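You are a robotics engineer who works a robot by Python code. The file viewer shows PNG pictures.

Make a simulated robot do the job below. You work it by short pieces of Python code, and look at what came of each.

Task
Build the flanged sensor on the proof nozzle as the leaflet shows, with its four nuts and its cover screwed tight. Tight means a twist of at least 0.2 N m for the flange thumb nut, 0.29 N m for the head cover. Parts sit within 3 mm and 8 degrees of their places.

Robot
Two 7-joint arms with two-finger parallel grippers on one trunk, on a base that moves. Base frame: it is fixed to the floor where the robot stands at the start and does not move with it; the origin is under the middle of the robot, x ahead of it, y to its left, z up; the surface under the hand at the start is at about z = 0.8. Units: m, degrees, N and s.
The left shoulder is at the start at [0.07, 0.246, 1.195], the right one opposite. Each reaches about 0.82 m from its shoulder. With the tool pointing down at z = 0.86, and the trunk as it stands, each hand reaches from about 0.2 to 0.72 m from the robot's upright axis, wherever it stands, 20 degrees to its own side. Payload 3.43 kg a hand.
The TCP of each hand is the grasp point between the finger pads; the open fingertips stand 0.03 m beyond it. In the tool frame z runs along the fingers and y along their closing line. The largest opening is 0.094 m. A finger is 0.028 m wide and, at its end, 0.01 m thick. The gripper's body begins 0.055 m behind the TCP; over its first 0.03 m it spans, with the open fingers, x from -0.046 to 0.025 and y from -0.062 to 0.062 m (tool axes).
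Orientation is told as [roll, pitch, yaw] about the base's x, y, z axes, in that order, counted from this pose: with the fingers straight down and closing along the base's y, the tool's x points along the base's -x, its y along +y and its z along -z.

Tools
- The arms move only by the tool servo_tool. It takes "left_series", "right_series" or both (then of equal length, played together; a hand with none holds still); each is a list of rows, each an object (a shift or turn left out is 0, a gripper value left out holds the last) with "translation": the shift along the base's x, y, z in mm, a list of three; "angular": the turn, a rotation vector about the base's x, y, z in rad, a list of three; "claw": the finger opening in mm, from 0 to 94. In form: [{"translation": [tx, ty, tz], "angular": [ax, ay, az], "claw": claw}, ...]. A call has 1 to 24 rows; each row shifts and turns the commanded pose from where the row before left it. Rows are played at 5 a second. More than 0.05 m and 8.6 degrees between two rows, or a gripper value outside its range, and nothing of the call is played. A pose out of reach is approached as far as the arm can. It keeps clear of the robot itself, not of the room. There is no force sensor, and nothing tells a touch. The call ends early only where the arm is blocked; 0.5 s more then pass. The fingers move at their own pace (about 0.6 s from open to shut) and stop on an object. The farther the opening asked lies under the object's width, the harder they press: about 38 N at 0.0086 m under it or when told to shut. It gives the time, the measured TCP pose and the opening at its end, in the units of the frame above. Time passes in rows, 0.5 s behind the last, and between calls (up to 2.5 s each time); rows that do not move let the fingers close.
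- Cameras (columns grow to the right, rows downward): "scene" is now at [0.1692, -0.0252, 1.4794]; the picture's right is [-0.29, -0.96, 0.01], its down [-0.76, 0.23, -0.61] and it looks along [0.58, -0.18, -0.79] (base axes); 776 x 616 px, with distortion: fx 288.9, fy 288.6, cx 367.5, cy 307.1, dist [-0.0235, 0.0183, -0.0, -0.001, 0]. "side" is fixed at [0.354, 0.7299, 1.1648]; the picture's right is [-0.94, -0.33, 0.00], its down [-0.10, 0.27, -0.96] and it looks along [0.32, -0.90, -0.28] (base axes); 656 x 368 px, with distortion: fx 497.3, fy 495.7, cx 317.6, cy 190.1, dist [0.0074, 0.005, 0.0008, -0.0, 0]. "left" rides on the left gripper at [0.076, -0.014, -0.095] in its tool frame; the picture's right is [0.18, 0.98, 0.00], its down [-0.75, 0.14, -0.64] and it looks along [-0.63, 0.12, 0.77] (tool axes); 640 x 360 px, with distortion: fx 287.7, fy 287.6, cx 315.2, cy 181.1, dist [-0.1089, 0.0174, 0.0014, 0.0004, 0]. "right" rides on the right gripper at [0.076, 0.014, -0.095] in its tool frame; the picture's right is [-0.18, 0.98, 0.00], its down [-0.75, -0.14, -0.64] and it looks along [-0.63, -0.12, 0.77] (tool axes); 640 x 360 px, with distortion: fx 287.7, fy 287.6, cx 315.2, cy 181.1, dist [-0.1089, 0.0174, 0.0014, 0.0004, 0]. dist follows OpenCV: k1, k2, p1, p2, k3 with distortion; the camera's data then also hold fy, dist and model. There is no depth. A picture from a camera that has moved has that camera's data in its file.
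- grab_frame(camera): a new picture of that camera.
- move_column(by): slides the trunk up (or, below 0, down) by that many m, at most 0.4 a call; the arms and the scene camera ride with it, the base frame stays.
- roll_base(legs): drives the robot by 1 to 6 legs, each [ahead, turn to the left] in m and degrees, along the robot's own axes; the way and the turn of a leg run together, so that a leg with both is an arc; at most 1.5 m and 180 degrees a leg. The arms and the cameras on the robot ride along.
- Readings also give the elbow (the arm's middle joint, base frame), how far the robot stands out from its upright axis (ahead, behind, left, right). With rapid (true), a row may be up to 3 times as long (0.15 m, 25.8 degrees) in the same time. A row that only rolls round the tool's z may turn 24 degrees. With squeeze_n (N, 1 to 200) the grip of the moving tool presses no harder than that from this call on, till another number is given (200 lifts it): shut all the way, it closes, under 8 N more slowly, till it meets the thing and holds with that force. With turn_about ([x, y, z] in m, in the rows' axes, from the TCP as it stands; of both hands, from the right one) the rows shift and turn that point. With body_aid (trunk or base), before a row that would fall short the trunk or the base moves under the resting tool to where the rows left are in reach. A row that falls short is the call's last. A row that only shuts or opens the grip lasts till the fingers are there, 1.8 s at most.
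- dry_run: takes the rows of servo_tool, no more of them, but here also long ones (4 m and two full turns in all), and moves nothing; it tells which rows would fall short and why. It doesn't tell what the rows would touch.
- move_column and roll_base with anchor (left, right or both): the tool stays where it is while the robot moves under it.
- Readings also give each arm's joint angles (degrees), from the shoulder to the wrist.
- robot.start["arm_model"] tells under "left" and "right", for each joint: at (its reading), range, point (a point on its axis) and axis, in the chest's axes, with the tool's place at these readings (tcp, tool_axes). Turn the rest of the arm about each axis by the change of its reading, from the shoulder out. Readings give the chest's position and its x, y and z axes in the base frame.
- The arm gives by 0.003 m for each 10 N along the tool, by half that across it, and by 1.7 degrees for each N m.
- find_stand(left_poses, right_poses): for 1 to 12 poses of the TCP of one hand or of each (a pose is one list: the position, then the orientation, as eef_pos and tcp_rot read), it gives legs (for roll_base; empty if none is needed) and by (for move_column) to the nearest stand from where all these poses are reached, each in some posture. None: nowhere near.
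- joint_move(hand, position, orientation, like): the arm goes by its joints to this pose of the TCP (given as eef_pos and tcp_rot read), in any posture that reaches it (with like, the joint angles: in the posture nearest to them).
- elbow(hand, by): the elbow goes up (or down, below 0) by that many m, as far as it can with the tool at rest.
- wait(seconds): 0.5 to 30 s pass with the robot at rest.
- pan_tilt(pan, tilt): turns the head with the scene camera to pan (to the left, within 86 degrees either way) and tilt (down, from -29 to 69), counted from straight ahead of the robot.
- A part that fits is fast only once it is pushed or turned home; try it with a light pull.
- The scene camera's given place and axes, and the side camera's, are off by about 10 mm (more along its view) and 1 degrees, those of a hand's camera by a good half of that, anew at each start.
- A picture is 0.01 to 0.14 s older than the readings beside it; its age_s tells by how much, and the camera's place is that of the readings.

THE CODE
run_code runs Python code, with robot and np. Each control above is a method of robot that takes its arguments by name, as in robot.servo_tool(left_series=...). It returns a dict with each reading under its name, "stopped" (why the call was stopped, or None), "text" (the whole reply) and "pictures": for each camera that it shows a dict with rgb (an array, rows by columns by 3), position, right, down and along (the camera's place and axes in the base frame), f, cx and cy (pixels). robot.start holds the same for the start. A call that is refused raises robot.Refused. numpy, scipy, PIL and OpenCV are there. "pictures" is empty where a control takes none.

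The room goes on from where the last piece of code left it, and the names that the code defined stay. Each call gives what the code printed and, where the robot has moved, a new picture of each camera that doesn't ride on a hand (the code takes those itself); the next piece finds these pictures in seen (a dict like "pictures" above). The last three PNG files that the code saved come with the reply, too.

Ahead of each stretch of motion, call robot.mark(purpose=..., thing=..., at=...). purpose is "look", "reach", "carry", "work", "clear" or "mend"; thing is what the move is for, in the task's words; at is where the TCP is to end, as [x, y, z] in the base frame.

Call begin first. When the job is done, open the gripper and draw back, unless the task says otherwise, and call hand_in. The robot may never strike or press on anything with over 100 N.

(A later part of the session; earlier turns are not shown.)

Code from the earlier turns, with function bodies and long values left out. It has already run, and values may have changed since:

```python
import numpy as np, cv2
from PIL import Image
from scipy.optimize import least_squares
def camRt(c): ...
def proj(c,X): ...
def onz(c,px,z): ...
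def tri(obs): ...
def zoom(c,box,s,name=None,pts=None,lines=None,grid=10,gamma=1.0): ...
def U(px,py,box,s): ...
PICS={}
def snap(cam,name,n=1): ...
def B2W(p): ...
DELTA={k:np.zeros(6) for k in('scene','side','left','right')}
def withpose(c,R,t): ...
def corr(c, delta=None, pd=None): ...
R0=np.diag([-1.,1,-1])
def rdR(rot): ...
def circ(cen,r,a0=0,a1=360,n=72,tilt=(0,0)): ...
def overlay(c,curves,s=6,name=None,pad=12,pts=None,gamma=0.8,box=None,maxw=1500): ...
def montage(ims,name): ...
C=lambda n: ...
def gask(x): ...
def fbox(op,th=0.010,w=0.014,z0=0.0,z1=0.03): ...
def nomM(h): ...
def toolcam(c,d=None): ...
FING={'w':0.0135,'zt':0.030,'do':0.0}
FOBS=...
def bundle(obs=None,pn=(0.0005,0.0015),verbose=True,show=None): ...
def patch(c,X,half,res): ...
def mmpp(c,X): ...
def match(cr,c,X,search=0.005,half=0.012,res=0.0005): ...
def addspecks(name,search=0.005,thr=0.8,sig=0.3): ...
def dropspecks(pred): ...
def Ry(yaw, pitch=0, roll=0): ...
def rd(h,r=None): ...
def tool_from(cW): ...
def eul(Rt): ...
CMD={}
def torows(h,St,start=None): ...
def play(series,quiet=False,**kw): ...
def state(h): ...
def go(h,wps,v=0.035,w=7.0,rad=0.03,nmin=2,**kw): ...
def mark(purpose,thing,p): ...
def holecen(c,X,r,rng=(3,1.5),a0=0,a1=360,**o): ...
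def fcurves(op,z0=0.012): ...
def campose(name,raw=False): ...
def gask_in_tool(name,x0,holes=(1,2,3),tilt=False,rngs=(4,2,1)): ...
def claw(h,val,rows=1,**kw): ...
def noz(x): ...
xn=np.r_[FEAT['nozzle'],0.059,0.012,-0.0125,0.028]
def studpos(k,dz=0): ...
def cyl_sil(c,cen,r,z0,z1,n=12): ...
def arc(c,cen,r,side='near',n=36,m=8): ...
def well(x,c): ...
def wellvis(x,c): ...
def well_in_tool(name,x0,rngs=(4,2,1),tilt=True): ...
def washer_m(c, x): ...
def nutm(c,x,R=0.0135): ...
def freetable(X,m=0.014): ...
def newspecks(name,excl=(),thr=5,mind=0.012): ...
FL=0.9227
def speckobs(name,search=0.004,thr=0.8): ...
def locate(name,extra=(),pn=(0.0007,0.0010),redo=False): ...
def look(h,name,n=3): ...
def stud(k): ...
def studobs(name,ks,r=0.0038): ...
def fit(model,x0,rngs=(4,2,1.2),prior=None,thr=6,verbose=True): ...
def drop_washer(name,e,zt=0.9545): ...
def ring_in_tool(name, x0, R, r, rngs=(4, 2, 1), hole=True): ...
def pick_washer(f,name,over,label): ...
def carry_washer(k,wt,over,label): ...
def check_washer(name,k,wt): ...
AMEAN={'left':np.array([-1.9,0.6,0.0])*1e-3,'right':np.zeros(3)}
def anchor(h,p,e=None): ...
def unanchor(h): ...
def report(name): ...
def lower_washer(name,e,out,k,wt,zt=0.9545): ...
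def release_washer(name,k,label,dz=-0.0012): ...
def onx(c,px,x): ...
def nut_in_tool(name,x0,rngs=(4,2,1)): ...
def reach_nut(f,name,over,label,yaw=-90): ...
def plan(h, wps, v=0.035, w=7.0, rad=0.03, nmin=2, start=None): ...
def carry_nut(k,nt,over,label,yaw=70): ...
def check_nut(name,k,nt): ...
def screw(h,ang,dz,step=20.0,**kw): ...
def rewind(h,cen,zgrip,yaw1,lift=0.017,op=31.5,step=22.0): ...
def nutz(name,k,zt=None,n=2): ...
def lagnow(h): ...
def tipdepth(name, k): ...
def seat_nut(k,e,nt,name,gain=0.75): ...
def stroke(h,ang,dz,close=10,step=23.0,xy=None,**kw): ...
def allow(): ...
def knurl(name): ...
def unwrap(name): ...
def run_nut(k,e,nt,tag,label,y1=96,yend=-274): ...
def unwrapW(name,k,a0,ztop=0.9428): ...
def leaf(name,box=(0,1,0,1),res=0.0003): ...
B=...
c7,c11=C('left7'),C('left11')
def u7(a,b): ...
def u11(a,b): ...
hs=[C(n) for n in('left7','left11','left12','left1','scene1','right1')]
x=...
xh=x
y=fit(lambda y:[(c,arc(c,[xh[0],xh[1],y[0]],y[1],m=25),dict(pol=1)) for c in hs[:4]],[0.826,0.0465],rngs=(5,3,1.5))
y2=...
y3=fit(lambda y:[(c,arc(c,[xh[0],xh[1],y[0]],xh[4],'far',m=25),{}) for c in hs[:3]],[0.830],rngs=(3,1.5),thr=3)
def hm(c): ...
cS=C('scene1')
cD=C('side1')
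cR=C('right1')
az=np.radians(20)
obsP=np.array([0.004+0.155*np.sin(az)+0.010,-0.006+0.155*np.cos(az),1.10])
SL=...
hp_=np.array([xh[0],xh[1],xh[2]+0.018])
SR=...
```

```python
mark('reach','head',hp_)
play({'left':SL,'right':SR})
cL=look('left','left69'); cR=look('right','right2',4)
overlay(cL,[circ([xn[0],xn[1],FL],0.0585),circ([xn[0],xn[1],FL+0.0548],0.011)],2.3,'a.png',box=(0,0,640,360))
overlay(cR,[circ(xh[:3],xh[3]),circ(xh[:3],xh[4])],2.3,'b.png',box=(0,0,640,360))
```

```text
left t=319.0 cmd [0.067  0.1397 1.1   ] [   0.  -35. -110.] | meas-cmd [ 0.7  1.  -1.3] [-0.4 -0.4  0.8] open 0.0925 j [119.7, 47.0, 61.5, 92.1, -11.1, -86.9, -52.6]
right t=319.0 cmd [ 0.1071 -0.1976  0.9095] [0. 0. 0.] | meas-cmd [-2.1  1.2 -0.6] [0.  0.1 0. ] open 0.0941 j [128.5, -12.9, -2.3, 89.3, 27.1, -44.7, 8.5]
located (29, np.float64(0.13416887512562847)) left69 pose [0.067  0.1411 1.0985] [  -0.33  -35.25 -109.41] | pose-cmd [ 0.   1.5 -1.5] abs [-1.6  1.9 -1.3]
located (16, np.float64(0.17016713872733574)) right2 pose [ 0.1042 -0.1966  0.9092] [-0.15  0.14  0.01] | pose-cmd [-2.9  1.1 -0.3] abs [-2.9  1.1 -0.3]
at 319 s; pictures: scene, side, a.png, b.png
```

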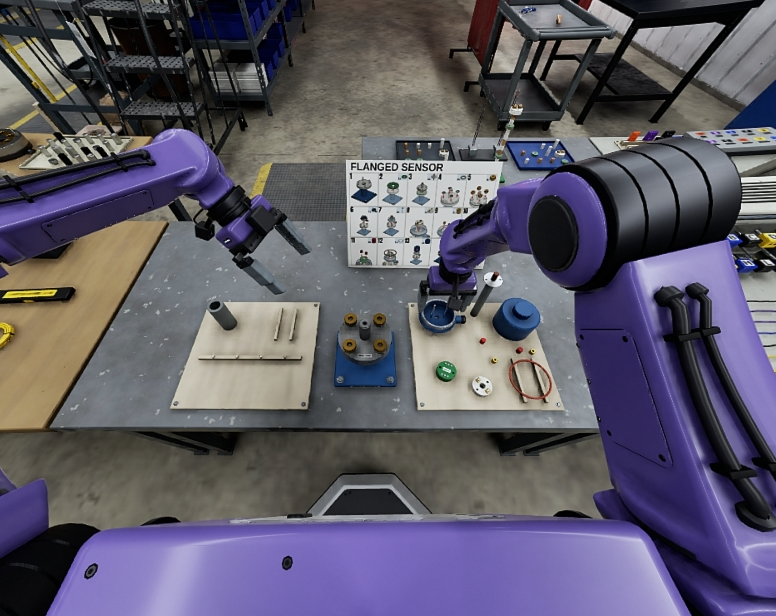

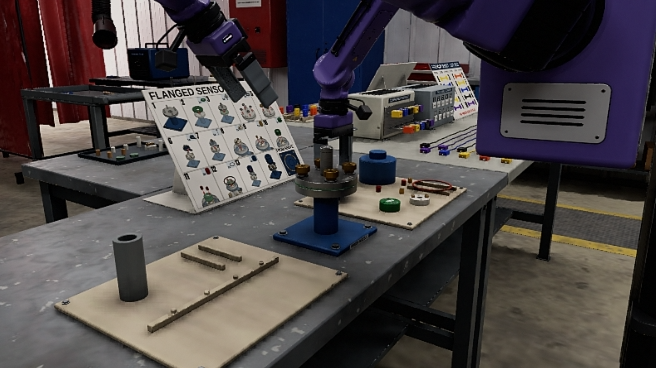

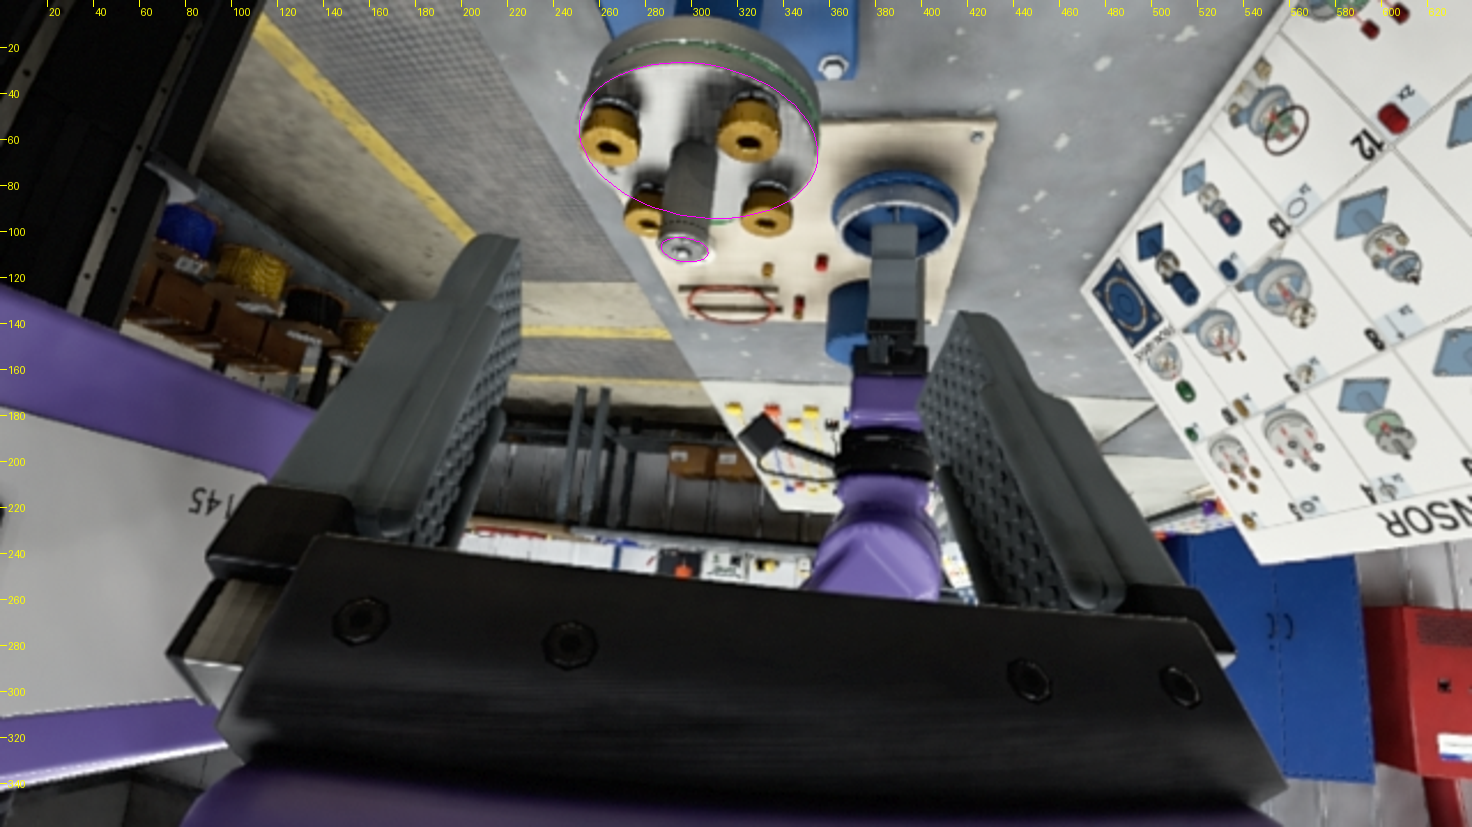

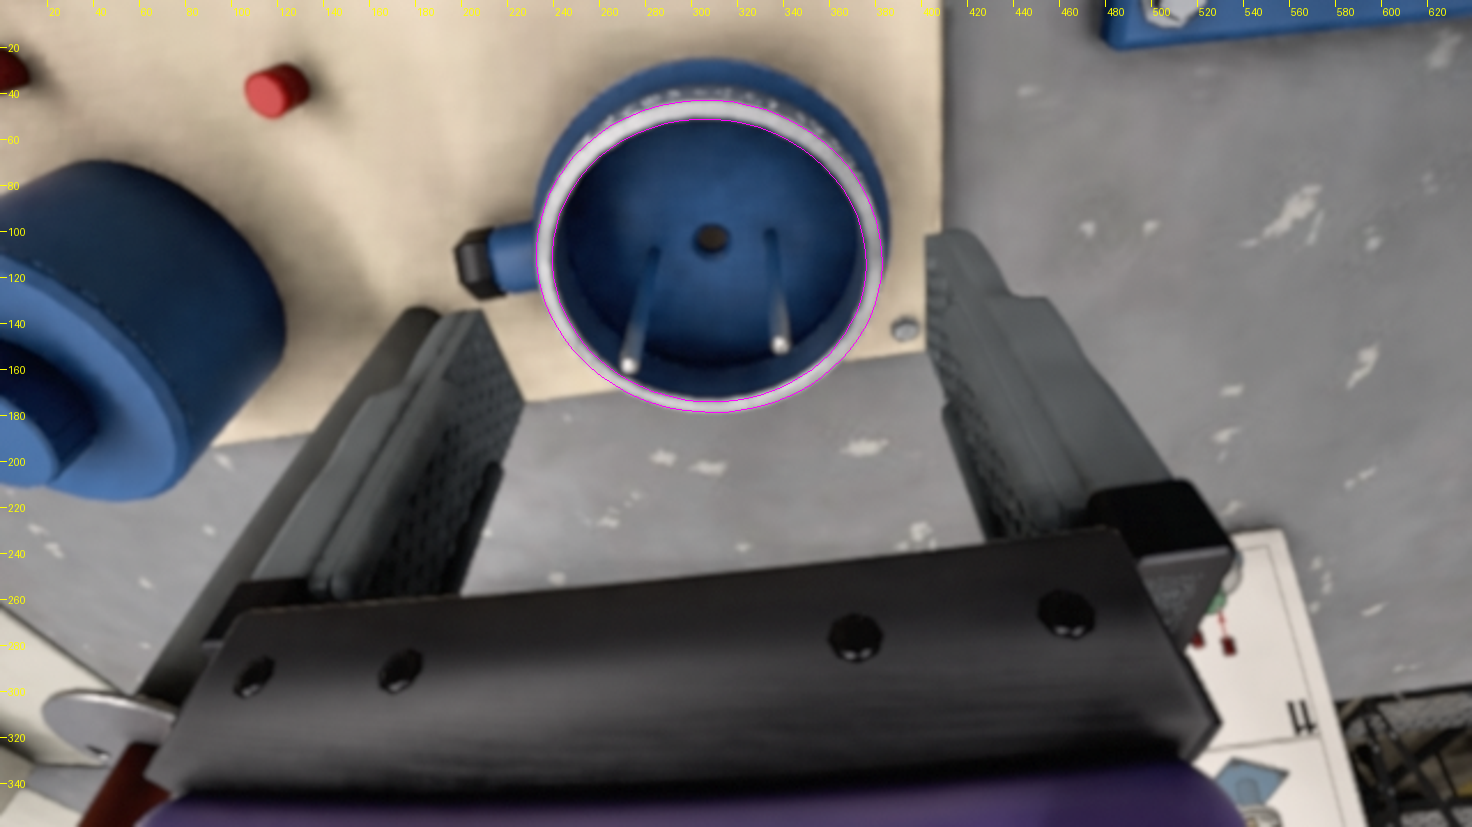

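```python
def recal(h,names,pn=(0.0006,0.0010)):
    obs=[]
    for n in names:
        c0=PICS[n]
        if 'sp' not in c0: c0['sp']=speckobs(n)
        o=list(c0['sp'])+list(c0.get('ex',[])); obs.append((np.array([a[0] for a in o]),np.array([a[1] for a in o]),np.array([a[2] for a in o])[:,None]))
    fo=[o for o in FOBS if o[0]==h]
    def rb(r): return np.sign(r)*2*np.sqrt(np.log1p((r/2)**2))
    def res(x):
        out=[rb(((proj(corr(PICS[n],x[:6],x[6+6*i:12+6*i]),X)-q)/s).ravel()) for i,(n,(X,q,s)) in enumerate(zip(names,obs))]
        tc=toolcam(PICS[h+'1'],x[:6])
        out+= [(proj(tc,[sx*FING['w'],sy*(o/2+FING['do']),FING['zt']])[0]-q)/0.5 for _,sx,sy,o,q in fo]
        out.append(x[:6]/np.array([.004,.004,.006,.007,.007,.007])); out.append(x[6:]/np.tile(np.repeat(pn,3),len(names)))
        return np.concatenate(out)
    r=least_squares(res,np.r_[DELTA[h],np.concatenate([PICS[n].get('pd',np.zeros(6)) for n in names])],x_scale=1e-3)
    sd=np.sqrt(np.diag(np.linalg.inv(r.jac.T@r.jac)))
    print(h,'was',(DELTA[h][:3]*1e3).round(2),np.degrees(DELTA[h][3:]).round(2)); DELTA[h]=r.x[:6].copy()
    print(h,'now',(DELTA[h][:3]*1e3).round(2),np.degrees(DELTA[h][3:]).round(2),'+-',(sd[:3]*1e3).round(2),np.degrees(sd[3:6]).round(2))
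    for i,n in enumerate(names): PICS[n]['pd']=r.x[6+6*i:12+6*i].copy()
recal('right',['right0','right1','right2'])
cR=C('right2'); print(campose('right2'))
def headm(c,x,posts=True):
    # x: u,v,z rim top, yaw
    o=[(c,circ(x[:3],0.0439),dict(pol=-1)),(c,circ(x[:3],0.0399),dict(pol=1))]
    if posts:
        for s in(1,-1):
            q=x[:2]+s*PS*np.array([-np.sin(x[3]),np.cos(x[3])])
            o+=[(c,k,{}) for k in cyl_sil(c,q,0.002,x[2]+0.012,x[2]+0.033,n=10)]
    return o
PS=0.0165
cc=[cR,C('left7'),C('left11'),C('left12'),C('left69')]
def hm2(x):
    global PS; PS=x[4]; return [m for c in cc[:4] for m in headm(c,x)]
xh2=fit(hm2,np.r_[xh[:3],0,0.0168],rngs=(2,1.5,1),thr=4); print(xh2,np.degrees(xh2[3])); PS=xh2[4]
x=fit(lambda x:headm(cR,x),xh2[:4],rngs=(2,1.5,1),thr=4); print('right only',x,np.degrees(x[3]))
overlay(cR,[m[1] for m in headm(cR,xh2)],6,'a.png',pad=40)
# neck axis
def neck(c,x): return [(c,k,{}) for k in cyl_sil(c,x[:2],x[3],FL+0.006,x[2]-0.006)]+[(c,circ(x[:3],x[4],n=24),{}),(c,arc(c,x[:3]-[0,0,0.0005],x[3]-0.0005,'far'),{})]
cc=[C(n) for n in('left16','left19','left20','left45','left64')]
xk=fit(lambda x:[m for c in cc for m in neck(c,x)],[0.0035,-0.0062,0.9775,0.0118,0.005],rngs=(4,2,1.2)); print('neck',xk)
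montage([overlay(c,[m[1] for m in neck(c,xk)],5) for c in cc[:4]],'b.png')
montage([Image.fromarray(leaf('left69',(0.2,0.62,0.38,0.70),0.00016)),Image.fromarray(leaf('left69',(0.0,0.22,0.68,1.0),0.00016))],'c.png')
```

```text
right was [ 5.9  -0.84  1.13] [-0.1   0.48  0.62]
right now [ 6.04 -0.77  0.96] [-0.11  0.51  0.62] +- [0.17 0.19 0.27] [0.05 0.04 0.04]
(array([ 0.1043, -0.1966,  0.909 ]), array([-0.1353,  0.1313,  0.0177]))
fit n [62, 72, 6, 8, 10, 10, 66, 72, 10, 10, 8, 9, 64, 71, 10, 10, 10, 9, 64, 72, 10, 10, 9, 9] med|r| 0.20
[ 0.1069 -0.1974  0.8518 -0.0045  0.0166] -0.25814752835944926
fit n [60, 72, 5, 9, 10, 10] med|r| 0.27
right only [ 0.1067 -0.1974  0.8519  0.0089] 0.5101731623249613
fit n [12, 0, 14, 24, 12, 4, 8, 27, 11, 12, 24, 27, 12, 0, 20, 25, 12, 0, 7, 22] med|r| 0.37
neck [ 0.003  -0.0064  0.9783  0.0116  0.0048]
at 319 s; pictures: a.png, c.png
```

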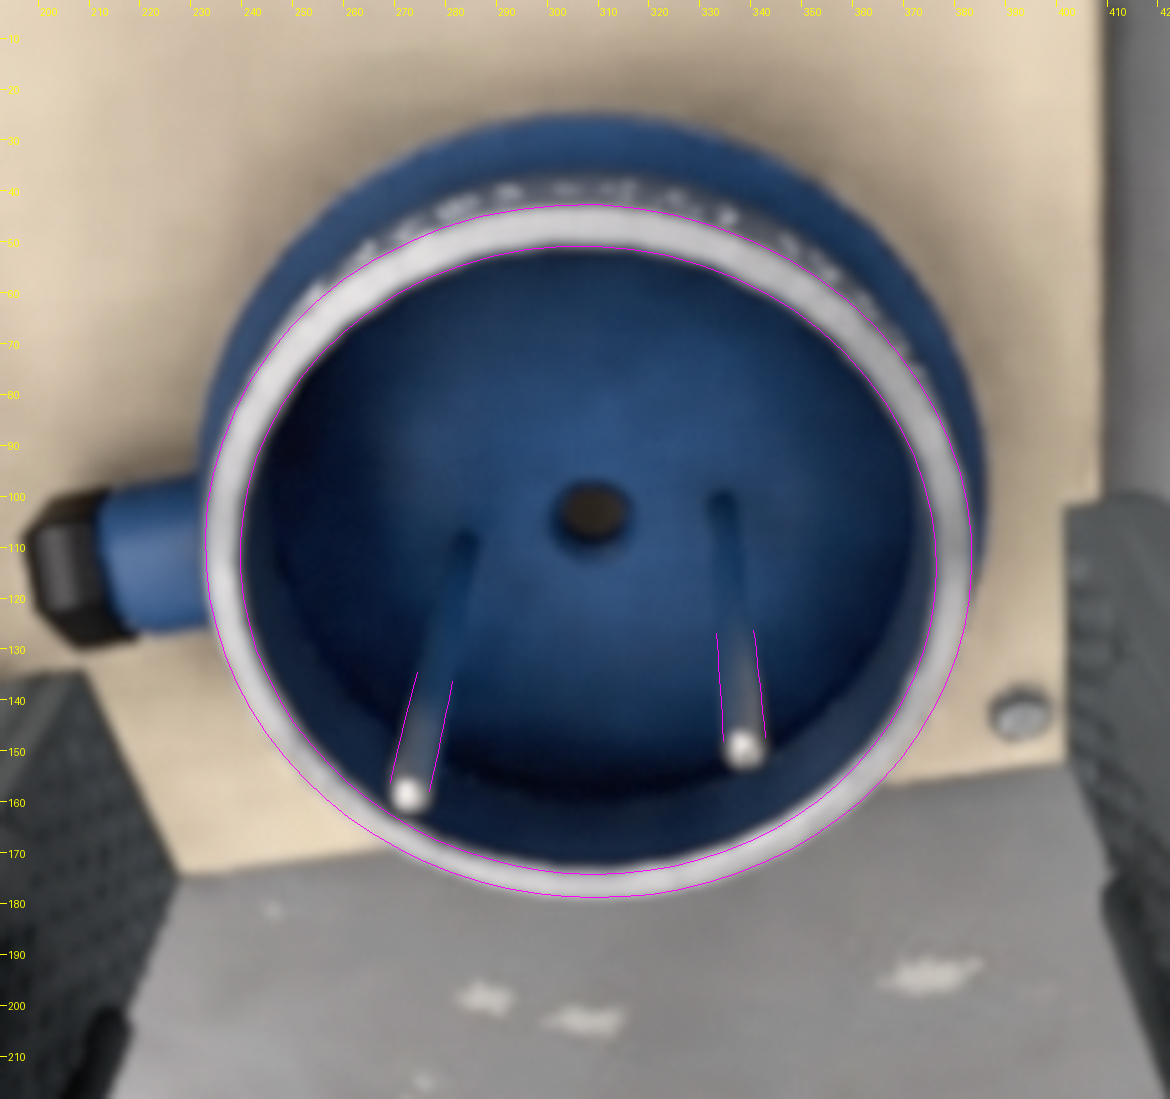

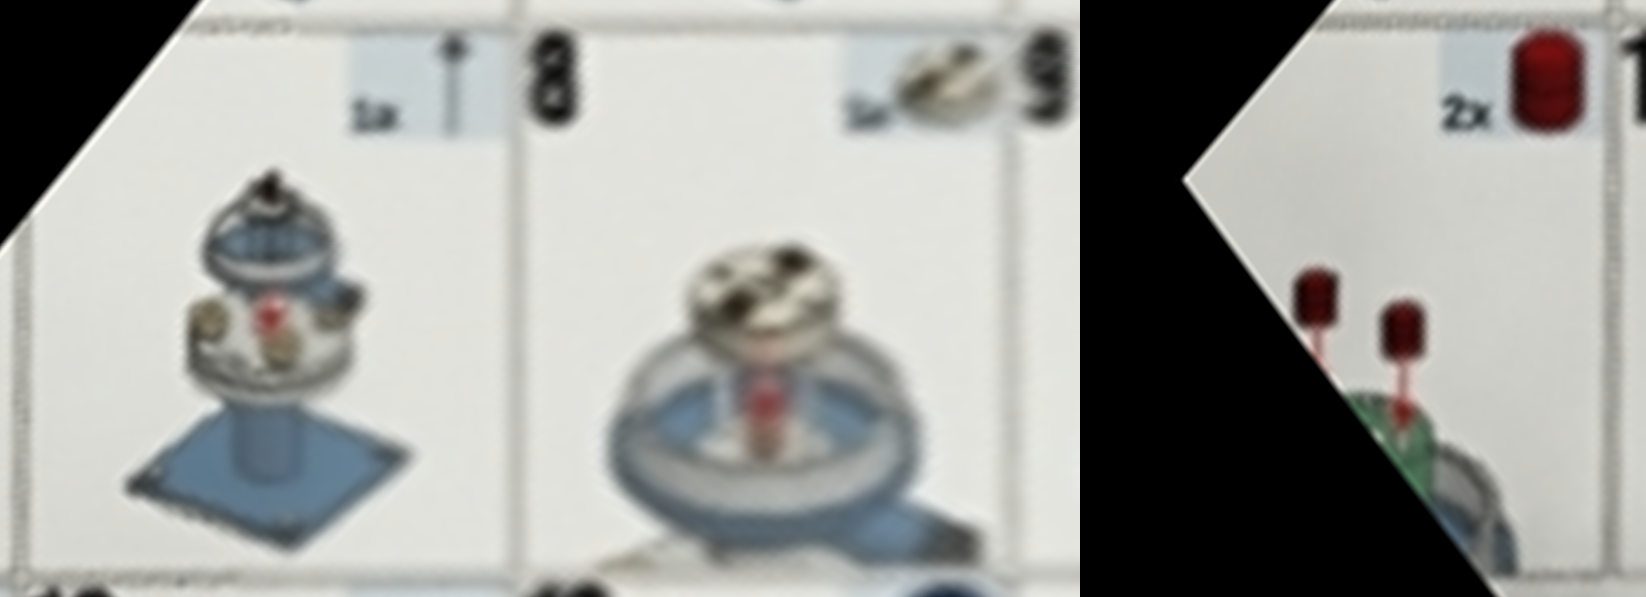

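```python
PS=0.0165; AX=np.array([0.0031,-0.0064]); NT=0.978
anchor('right',*campose('right2')); AMEAN['right']=np.array([-2.6,0.9,-0.2])*1e-3
hp_=np.array([xh2[0],xh2[1],xh2[2]+0.0185])
go('right',[dict(p=hp_+[0,0,0.022],e=[0,0,0],rad=0.008),dict(p=hp_)],v=0.010)
cR=look('right','right3')
x=fit(lambda x:headm(cR,x),xh2[:4],rngs=(2,1.5,1),thr=4); p,Rt=tool_from(cR); print(x,'in tool',(x[:3]-p)@Rt*1e3)
overlay(cR,[m[1] for m in headm(cR,x)],5,'a.png',pad=40)
```

```text
right t=320.7 cmd [ 0.1069 -0.1974  0.8703] [0. 0. 0.] | meas-cmd [ 0.1 -0.2  1.8] [0.  0.1 0. ] open 0.0941 j [122.5, -12.6, -2.9, 86.1, 26.1, -41.4, 7.6]
located (9, np.float64(0.24346244059794375)) right3 pose [ 0.1062 -0.1975  0.8727] [-0.09  0.14  0.01] | pose-cmd [-0.7 -0.1  2.4] abs [-3.6  0.9  1.9]
fit n [59, 68, 9, 9, 9, 9] med|r| 0.31
[ 0.1069 -0.1975  0.8519 -0.0151] in tool [-0.7065 -0.016  20.7485]
at 321 s; pictures: scene, side, a.png
```

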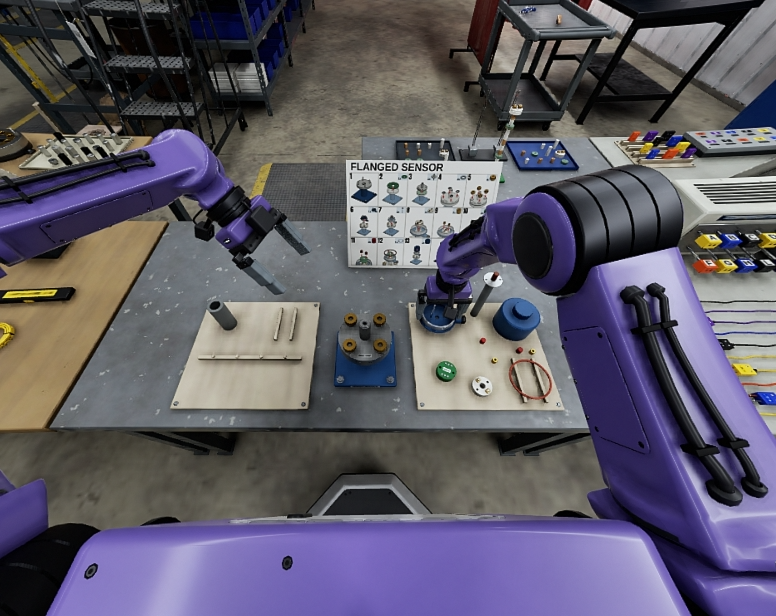

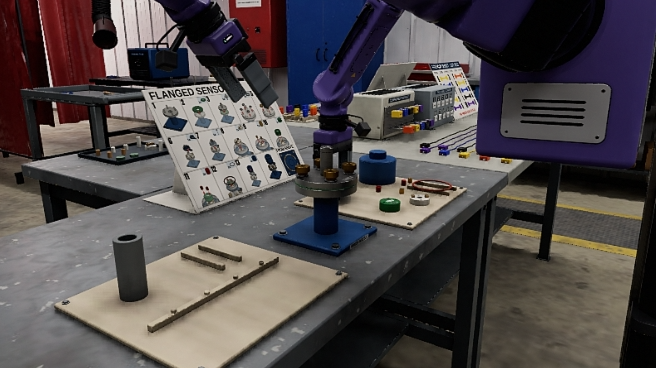

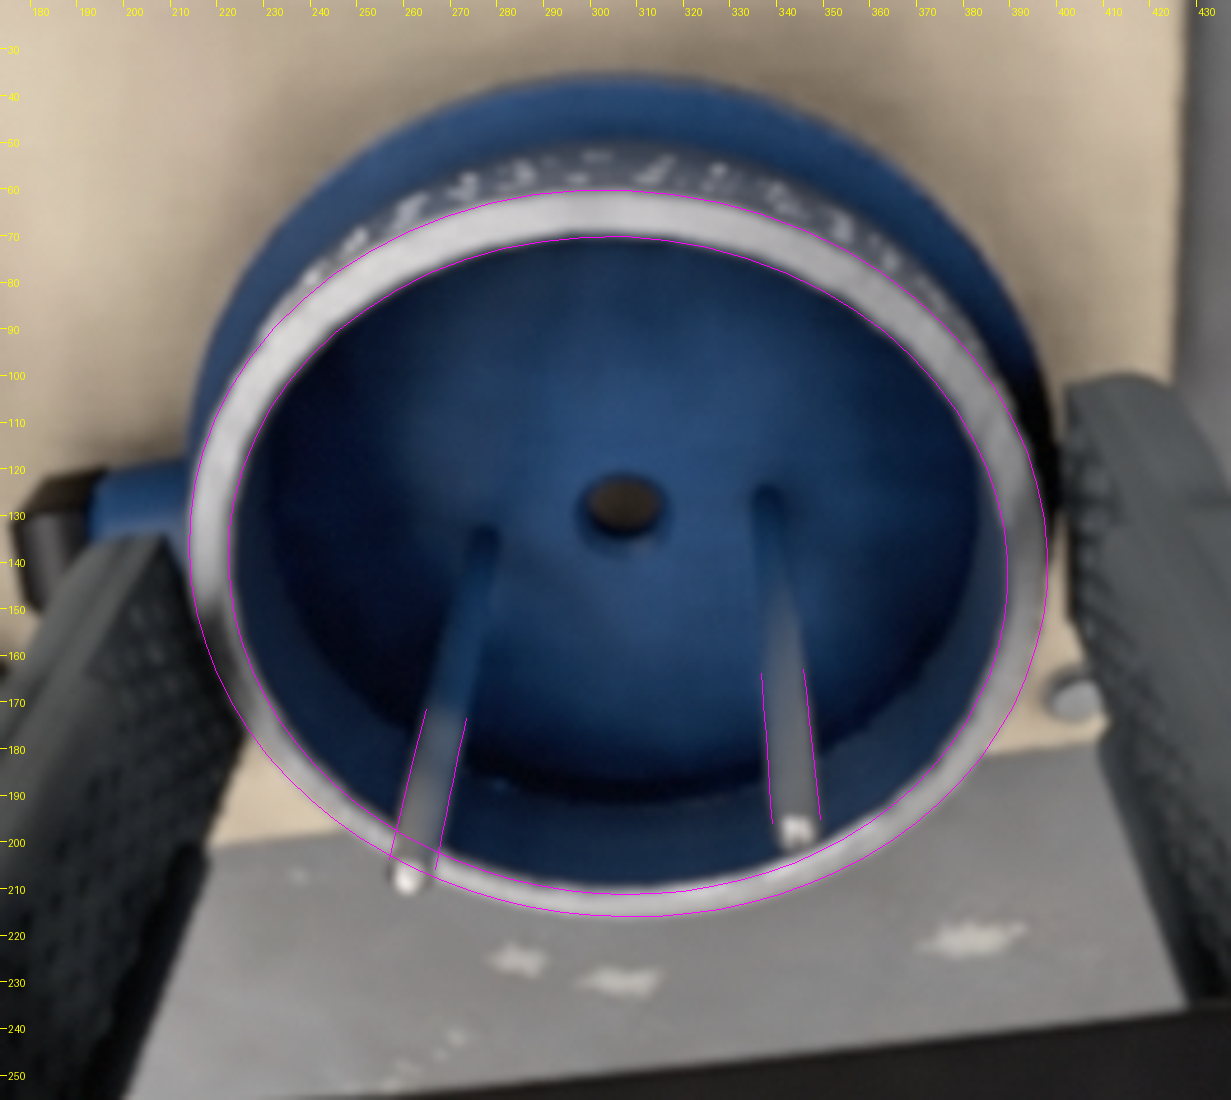

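```python
anchor('right',*campose('right3'))
go('right',[dict(p=hp_+[0,0,-0.0003],e=[0,0,0],claw=91)],nmin=2,quiet=True)
claw('right',70)
HT=np.array([0,0,0.0185,np.radians(-0.7)])
def head_in_tool(name,x0,rngs=(4,2,1)):
    tc=toolcam(PICS[name]); R,t=camRt(tc); c2=withpose(tc,R@R0,R0@t)   # frame with z up, origin at the TCP
    x=fit(lambda x:headm(c2,x),[-x0[0],x0[1],-x0[2],x0[3]],rngs=rngs,thr=4)
    return np.array([-x[0],x[1],-x[2],x[3]]),[m[1] for m in headm(c2,x)],c2
snap('right','right4',2); HT,ks,c2=head_in_tool('right4',HT); print(HT*1e3)
unanchor('right')
hv=np.array([AX[0]+HT[0],AX[1]-HT[1],NT+0.004+0.0452+HT[2]])
mark('carry','head',hv-[0,0,0.022])
go('right',[dict(d=[0,0,0.02],rad=0.012),dict(p=[0.085,-0.175,1.0],rad=0.04),dict(p=[0.055,-0.115,1.065],rad=0.03),dict(p=hv+[0,0,0.018],rad=0.012),dict(p=hv,v=0.012)],v=0.03)
cR=look('right','right5'); HT,ks,c2=head_in_tool('right5',HT); print(HT*1e3)
p,Rt=tool_from(cR); hW=p+Rt@HT[:3]; print('rim centre',hW,'err',(AX-hW[:2])*1e3)
overlay(c2,ks,2.3,'a.png',box=(0,0,640,360))
def zoomL(name,curves,s=9,pad=14,box=None,gamma=0.7):
    c=C(name); return overlay(c,curves,s,pad=pad,box=box,gamma=gamma).rotate(180)
cL=look('left','left70')
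zoomL('left70',[circ(hW,0.0439),circ(np.r_[AX,NT],0.0118),circ(hW-[0,0,0.0452],0.016)]).save('b.png')
```

```text
right t=322.7 cmd [ 0.1069 -0.1974  0.87  ] [0. 0. 0.] | meas-cmd [ 1.3 -1.4 -0.7] [ 0.2 -0.2  0. ] open 0.0865 j [122.1, -12.3, -2.8, 85.9, 26.0, -40.7, 7.0]
fit n [53, 69, 9, 10, 10, 10] med|r| 0.36
[ 0.2886  0.1128 17.3923  5.5747]
right t=327.0 cmd [ 0.0034 -0.0065  1.0446] [0. 0. 0.] | meas-cmd [-0.9 -1.7  2.9] [ 0.2 -0.3  0. ] open 0.0865 j [152.7, -11.4, 33.1, 100.5, 6.5, -57.7, 55.5]
located (16, np.float64(0.12513794119883567)) right5 pose [ 0.0019 -0.0085  1.047 ] [ 0.15 -0.3   0.06] | pose-cmd [-1.5 -2.   2.4] abs [-4.1 -1.1  2.2]
fit n [49, 63, 6, 10, 9, 9] med|r| 0.30
[ 0.4582  0.1066 16.942  10.559 ]
rim centre [ 0.0015 -0.0084  1.03  ] err [1.5528 1.962 ]
located (22, np.float64(0.1667225605154794)) left70 pose [0.0674 0.1417 1.0988] [  -0.3   -35.22 -109.26] | pose-cmd [ 0.4  2.  -1.2] abs [-1.2  2.4 -1. ]
at 327 s; pictures: scene, side, a.png, b.png
```

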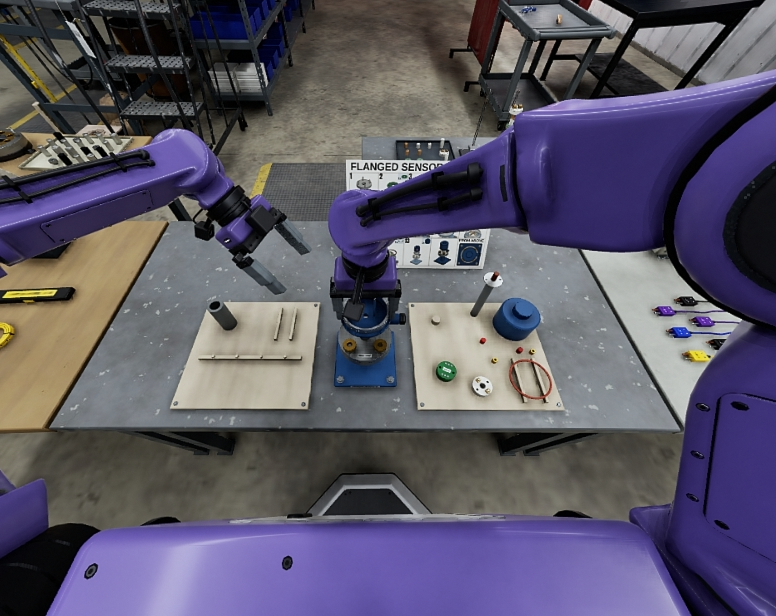

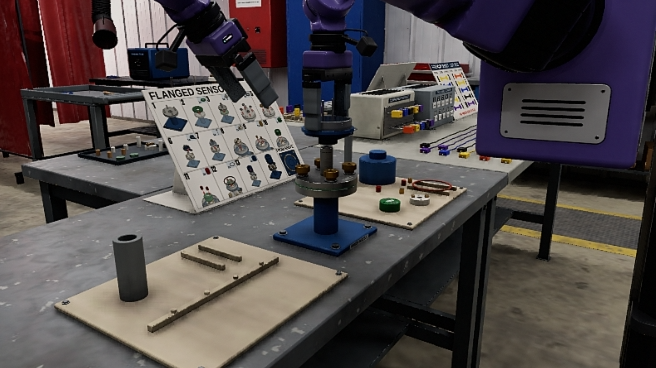

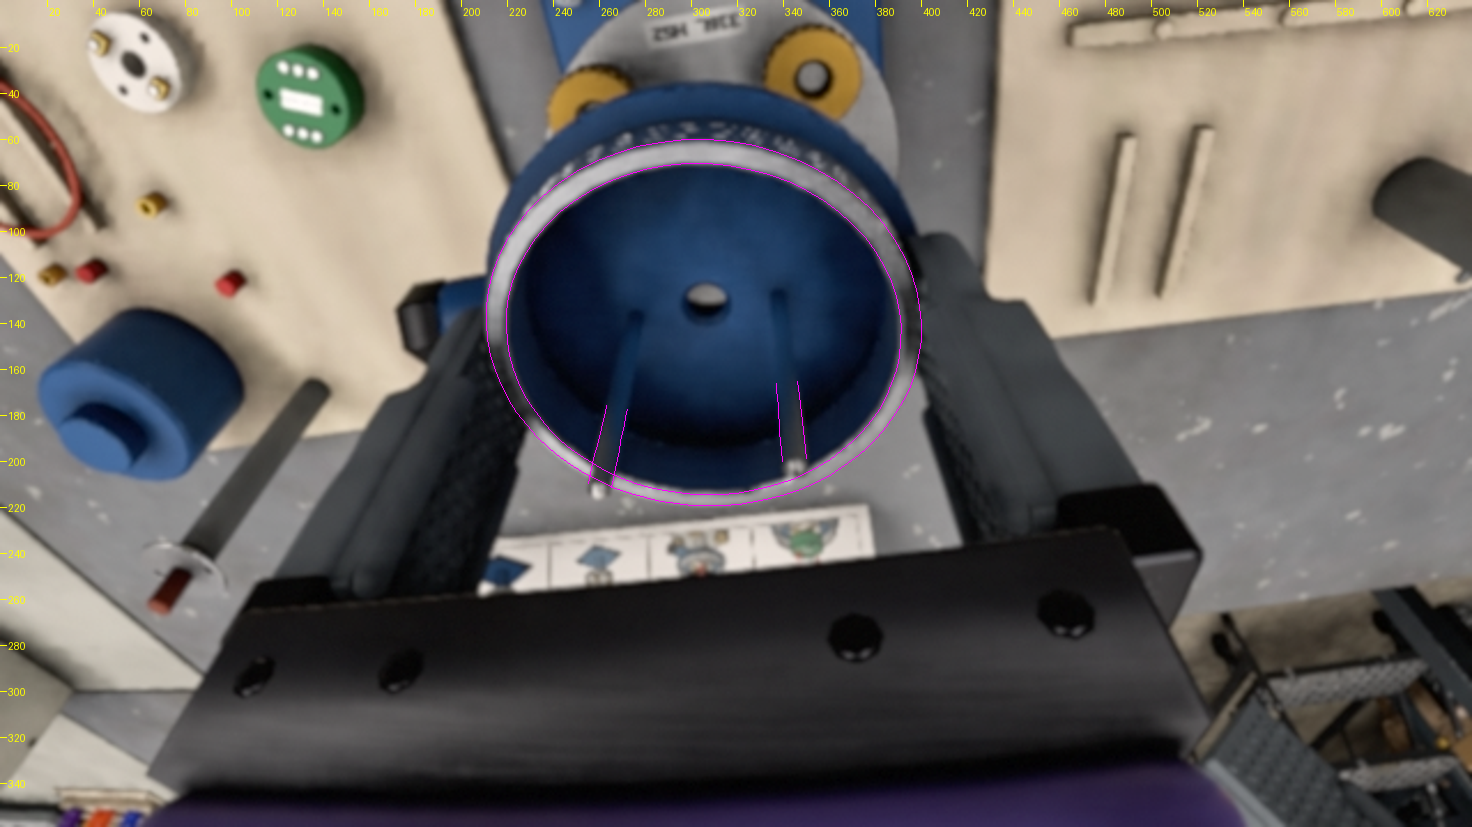

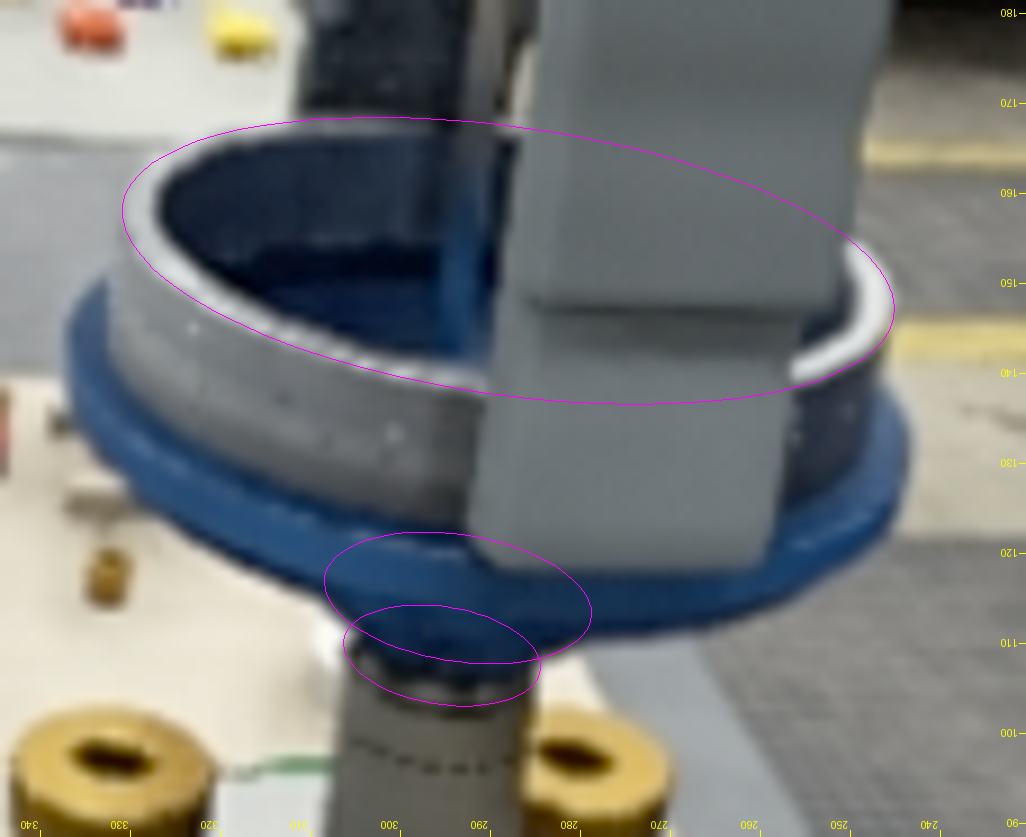

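```python
def headstate(name):
    global HT
    cR=look('right',name,2); h,ks,c2=head_in_tool(name,HT,rngs=(3,1.5,1)); p,Rt=tool_from(cR); hW=p+Rt@h[:3]
    print('   in tool',(h[:3]*1e3).round(2),'rim centre',hW,'off axis',((hW[:2]-AX)*1e3).round(1),'engaged %.1f'%((NT-(hW[2]-0.0452))*1e3),'yaw %.1f'%(np.degrees(h[3])+eul(Rt)[2])); return hW
anchor('right',*campose('right5'))
go('right',[dict(d=[0.0013,0.0017,-0.002],e=[0,-0.1,-0.9],rad=0.002),dict(d=[0,0,-0.012])],v=0.004,quiet=True); hW=headstate('right6')
if abs(campose('right6')[0][2]-CMD['right']['p'][2])<0.0015:
    go('right',[dict(d=[0,0,-0.007])],v=0.003,quiet=True); hW=headstate('right7')
cL=look('left','left71',2)
zoomL('left71',[circ(hW,0.0439),circ(np.r_[AX,NT],0.0118),circ(hW-[0,0,0.0452],0.017)]).save('b.png')
```

```text
located (18, np.float64(0.13499048491276527)) right6 pose [ 0.0039 -0.0057  1.0338] [ 0.08 -0.12 -1.05] | pose-cmd [0.7 1.1 0.9] abs [-3.4 -0.   3. ]
fit n [58, 68, 4, 7, 10, 9] med|r| 0.38
   in tool [ 0.34 -0.18 17.27] rim centre [ 0.0036 -0.0059  1.0166] off axis [0.5 0.5] engaged 6.6 yaw 1.1
located (13, np.float64(0.20354134072028454)) right7 pose [ 0.003  -0.0062  1.0282] [ 0.04 -0.29 -1.07] | pose-cmd [-0.2  0.6  2.2] abs [-4.3 -0.5  4.4]
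fit n [52, 68, 3, 6, 10, 9] med|r| 0.39
   in tool [ 0.33 -0.17 17.23] rim centre [ 0.0027 -0.0064  1.0109] off axis [-0.4  0. ] engaged 12.3 yaw 1.0
located (9, np.float64(0.14775042652404133)) left71 pose [0.0667 0.1407 1.099 ] [  -0.25  -35.14 -109.3 ] | pose-cmd [-0.3  1.1 -1. ] abs [-1.9  1.5 -0.8]
at 330 s; pictures: scene, side, b.png
```

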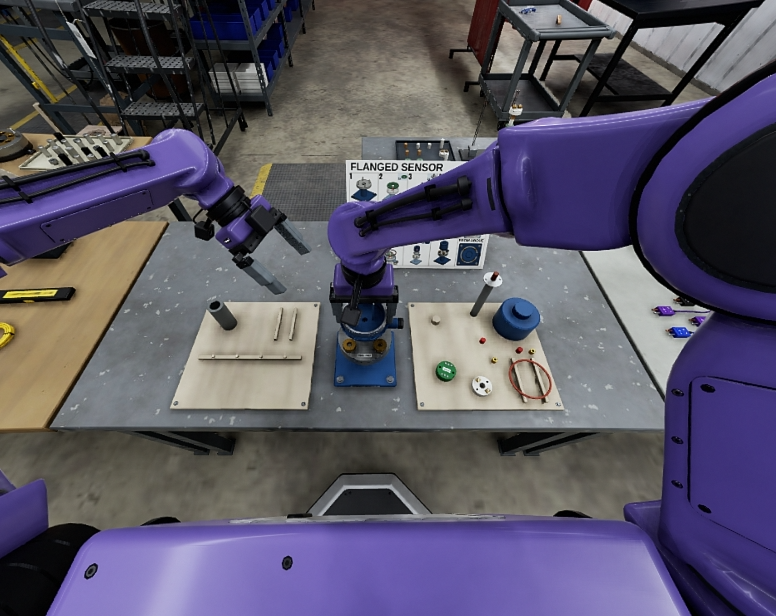

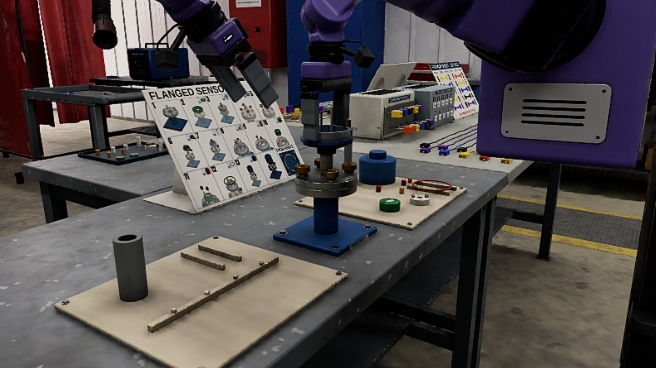

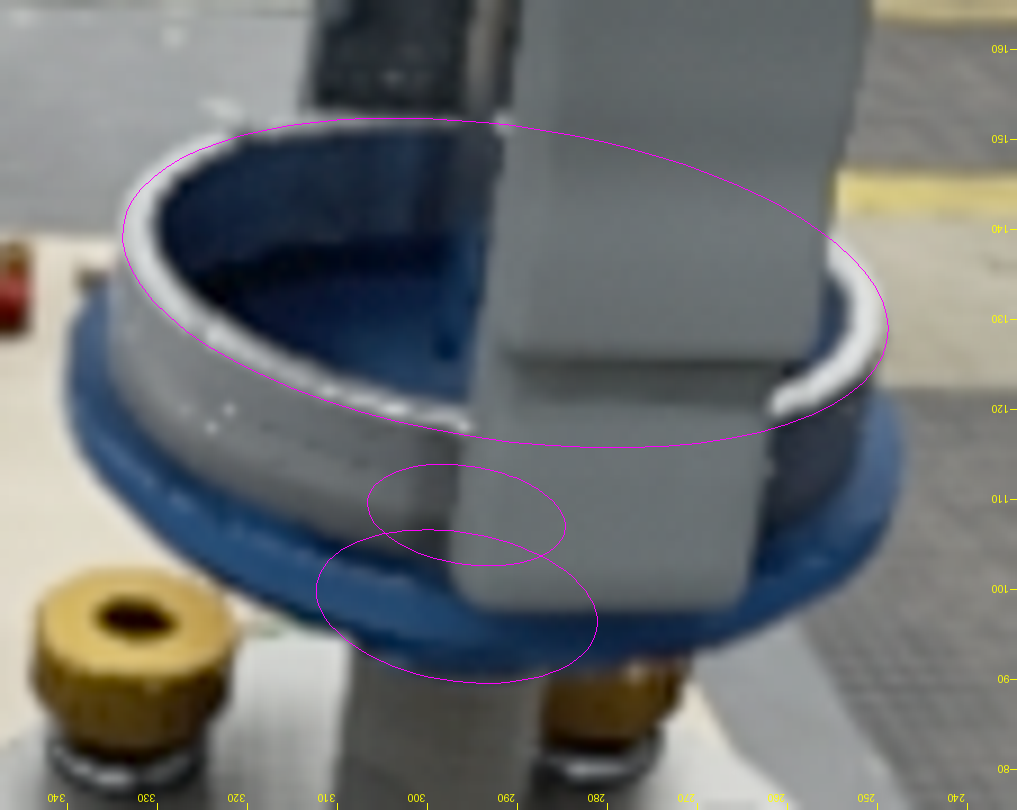

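```python
def conduit_yaw(c,cen,yaw0=0,rz=-0.029):
    def model(x):
        ax=np.array([np.sin(x[0]),-np.cos(x[0]),0]); o=[]
        A=np.array(cen)+[0,0,x[1]]+np.outer(np.linspace(0.056,0.068,8),ax); v=A.mean(0)-np.array(c['position']); n=np.cross(ax,v); n/=np.linalg.norm(n)
        return [(c,A+s*x[2]*n,{}) for s in(1,-1)]
    return model
cc=[C(n) for n in('right2','left7','left11','left12','scene1')]
x=fit(lambda x:[m for c in cc for m in conduit_yaw(c,xh2[:3])(x)],[0,-0.030,0.010],rngs=(3,2,1)); print('conduit yaw on tray',np.degrees(x[0]),x[1:]); CZ=x[1:]
for n,q in(('right2',((272.7,158.6),(338.6,149.3))),('right3',((260.7,207.7),(344,198.2)))):
    a=onz(C(n),np.array(q),0.887); print(n,a,np.degrees(np.arctan2(-(a[1,0]-a[0,0]),a[1,1]-a[0,1])))
mark('work','head',CMD['right']['p']-[0,0,0.006])
go('right',[dict(d=[0.0002,0,-0.006])],v=0.002,quiet=True); hW=headstate('right8')
```

```text
fit n [8, 8, 3, 6, 6, 6, 4, 5, 8, 8] med|r| 0.24
conduit yaw on tray -1.175996187428284 [-0.0317  0.0107]
right2 [[ 0.1062 -0.2138  0.887 ]
 [ 0.1064 -0.1809  0.887 ]] -0.2635983762633665
right3 [[ 0.1061 -0.214   0.887 ]
 [ 0.1064 -0.1812  0.887 ]] -0.630169958820596
located (14, np.float64(0.11475118111920199)) right8 pose [ 0.0035 -0.0056  1.0267] [-0.06 -0.34 -1.12] | pose-cmd [0.1 1.3 6.8] abs [-4.   0.2  8.9]
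fit n [55, 67, 3, 8, 10, 10] med|r| 0.44
   in tool [ 0.36 -0.1  17.18] rim centre [ 0.0033 -0.0057  1.0095] off axis [0.2 0.7] engaged 13.7 yaw 0.4
at 331 s; pictures: scene, side
```

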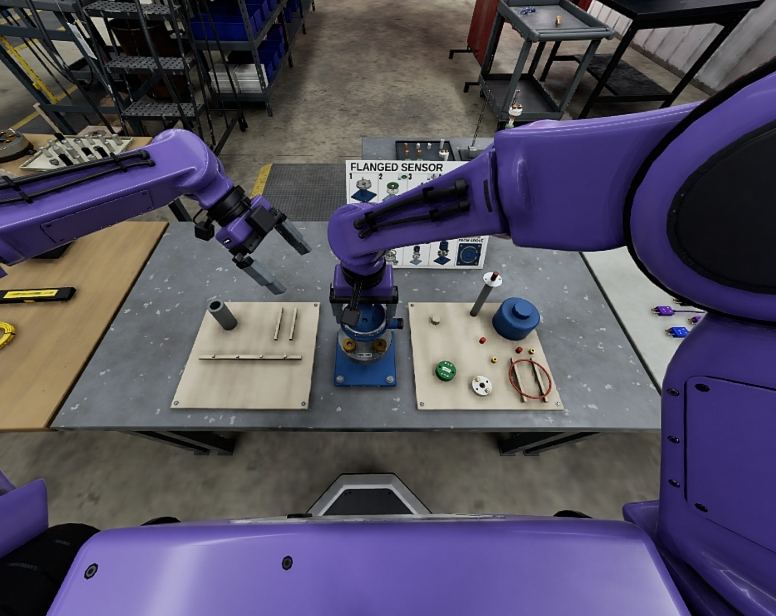

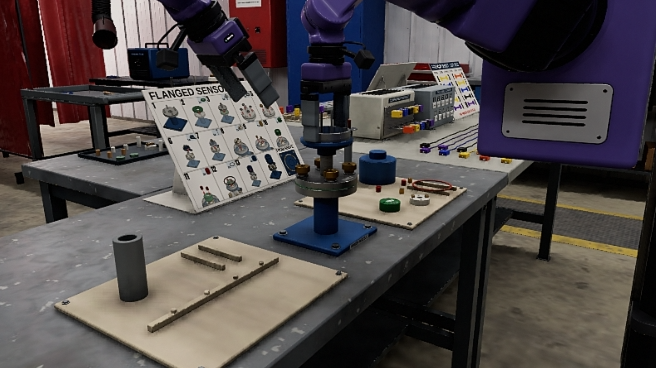

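```python
ims=[]
for n,rim in(('right3',xh2[:3]),('right5',np.array([0.0015,-0.0084,1.030])),('right8',hW)):
    c=C(n); f=rim-[0,0,0.0218]
    ims.append(overlay(c,[circ(f,0.005),(circ(f-[0,0,0.005],0.004),(0,255,0))],16,pad=8,gamma=0.5))
montage(ims,'a.png')
c=snap('side','side9',3)
overlay(C('side9'),[circ(hW,0.0439),circ(np.r_[AX,NT],0.0118),circ(hW-[0,0,0.0452],0.017)],13,'b.png',gamma=0.5)
```

```text
at 331 s; pictures: a.png, b.png
```

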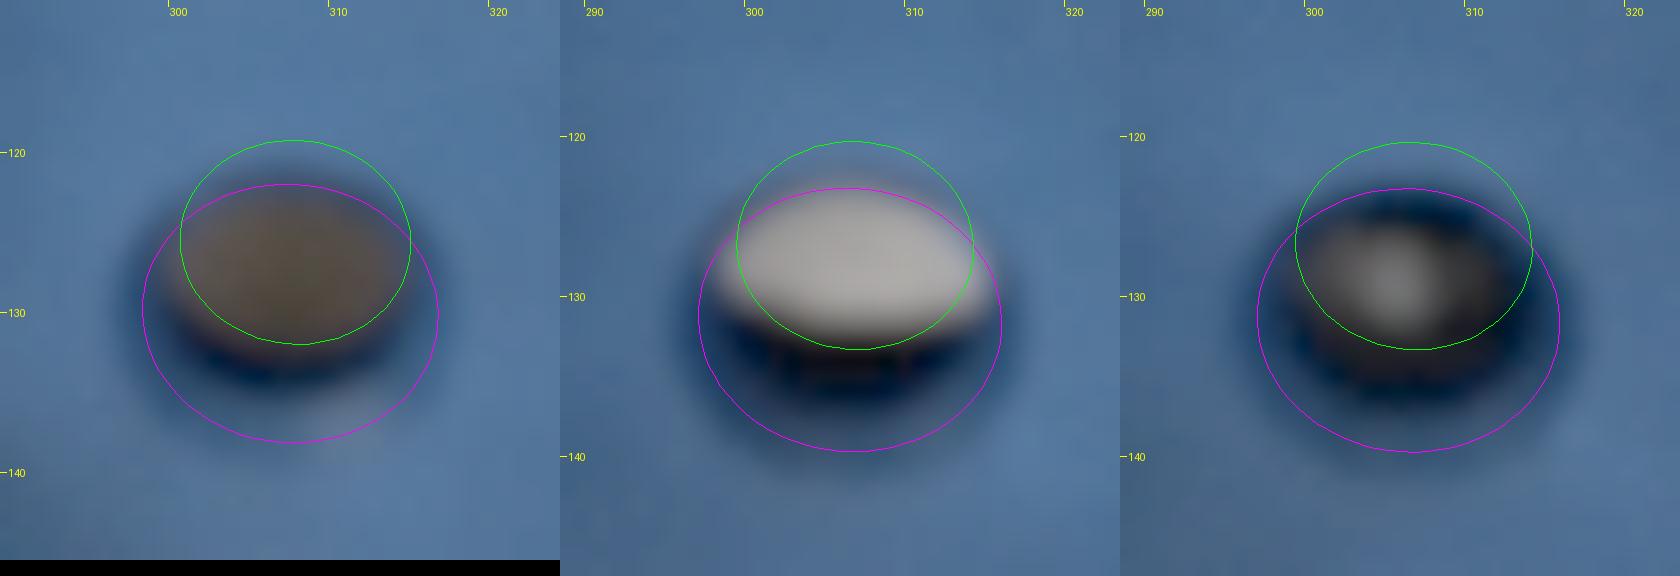

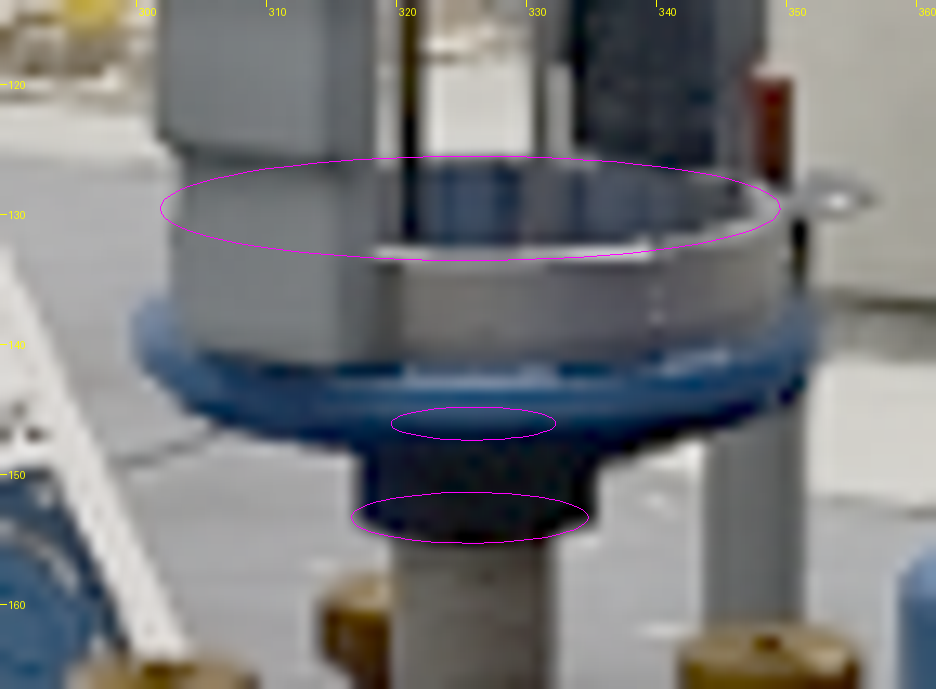

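```python
for i,nme in enumerate(('right9','right10')):
    go('right',[dict(d=[0,0,-0.0045])],v=0.002,quiet=True); h2=headstate(nme)
    if hW[2]-h2[2]>0.002: break
hW=h2
```

```text
located (13, np.float64(0.09487535224045204)) right9 pose [ 0.0037 -0.006   1.023 ] [-0.02 -0.3  -1.08] | pose-cmd [0.3 0.8 7.6] abs [-3.8 -0.3  9.8]
fit n [45, 61, 6, 10, 10, 10] med|r| 0.34
   in tool [ 0.41  0.13 17.01] rim centre [ 0.0034 -0.0059  1.006 ] off axis [0.3 0.5] engaged 17.2 yaw -0.7
at 332 s; pictures: scene, side
```

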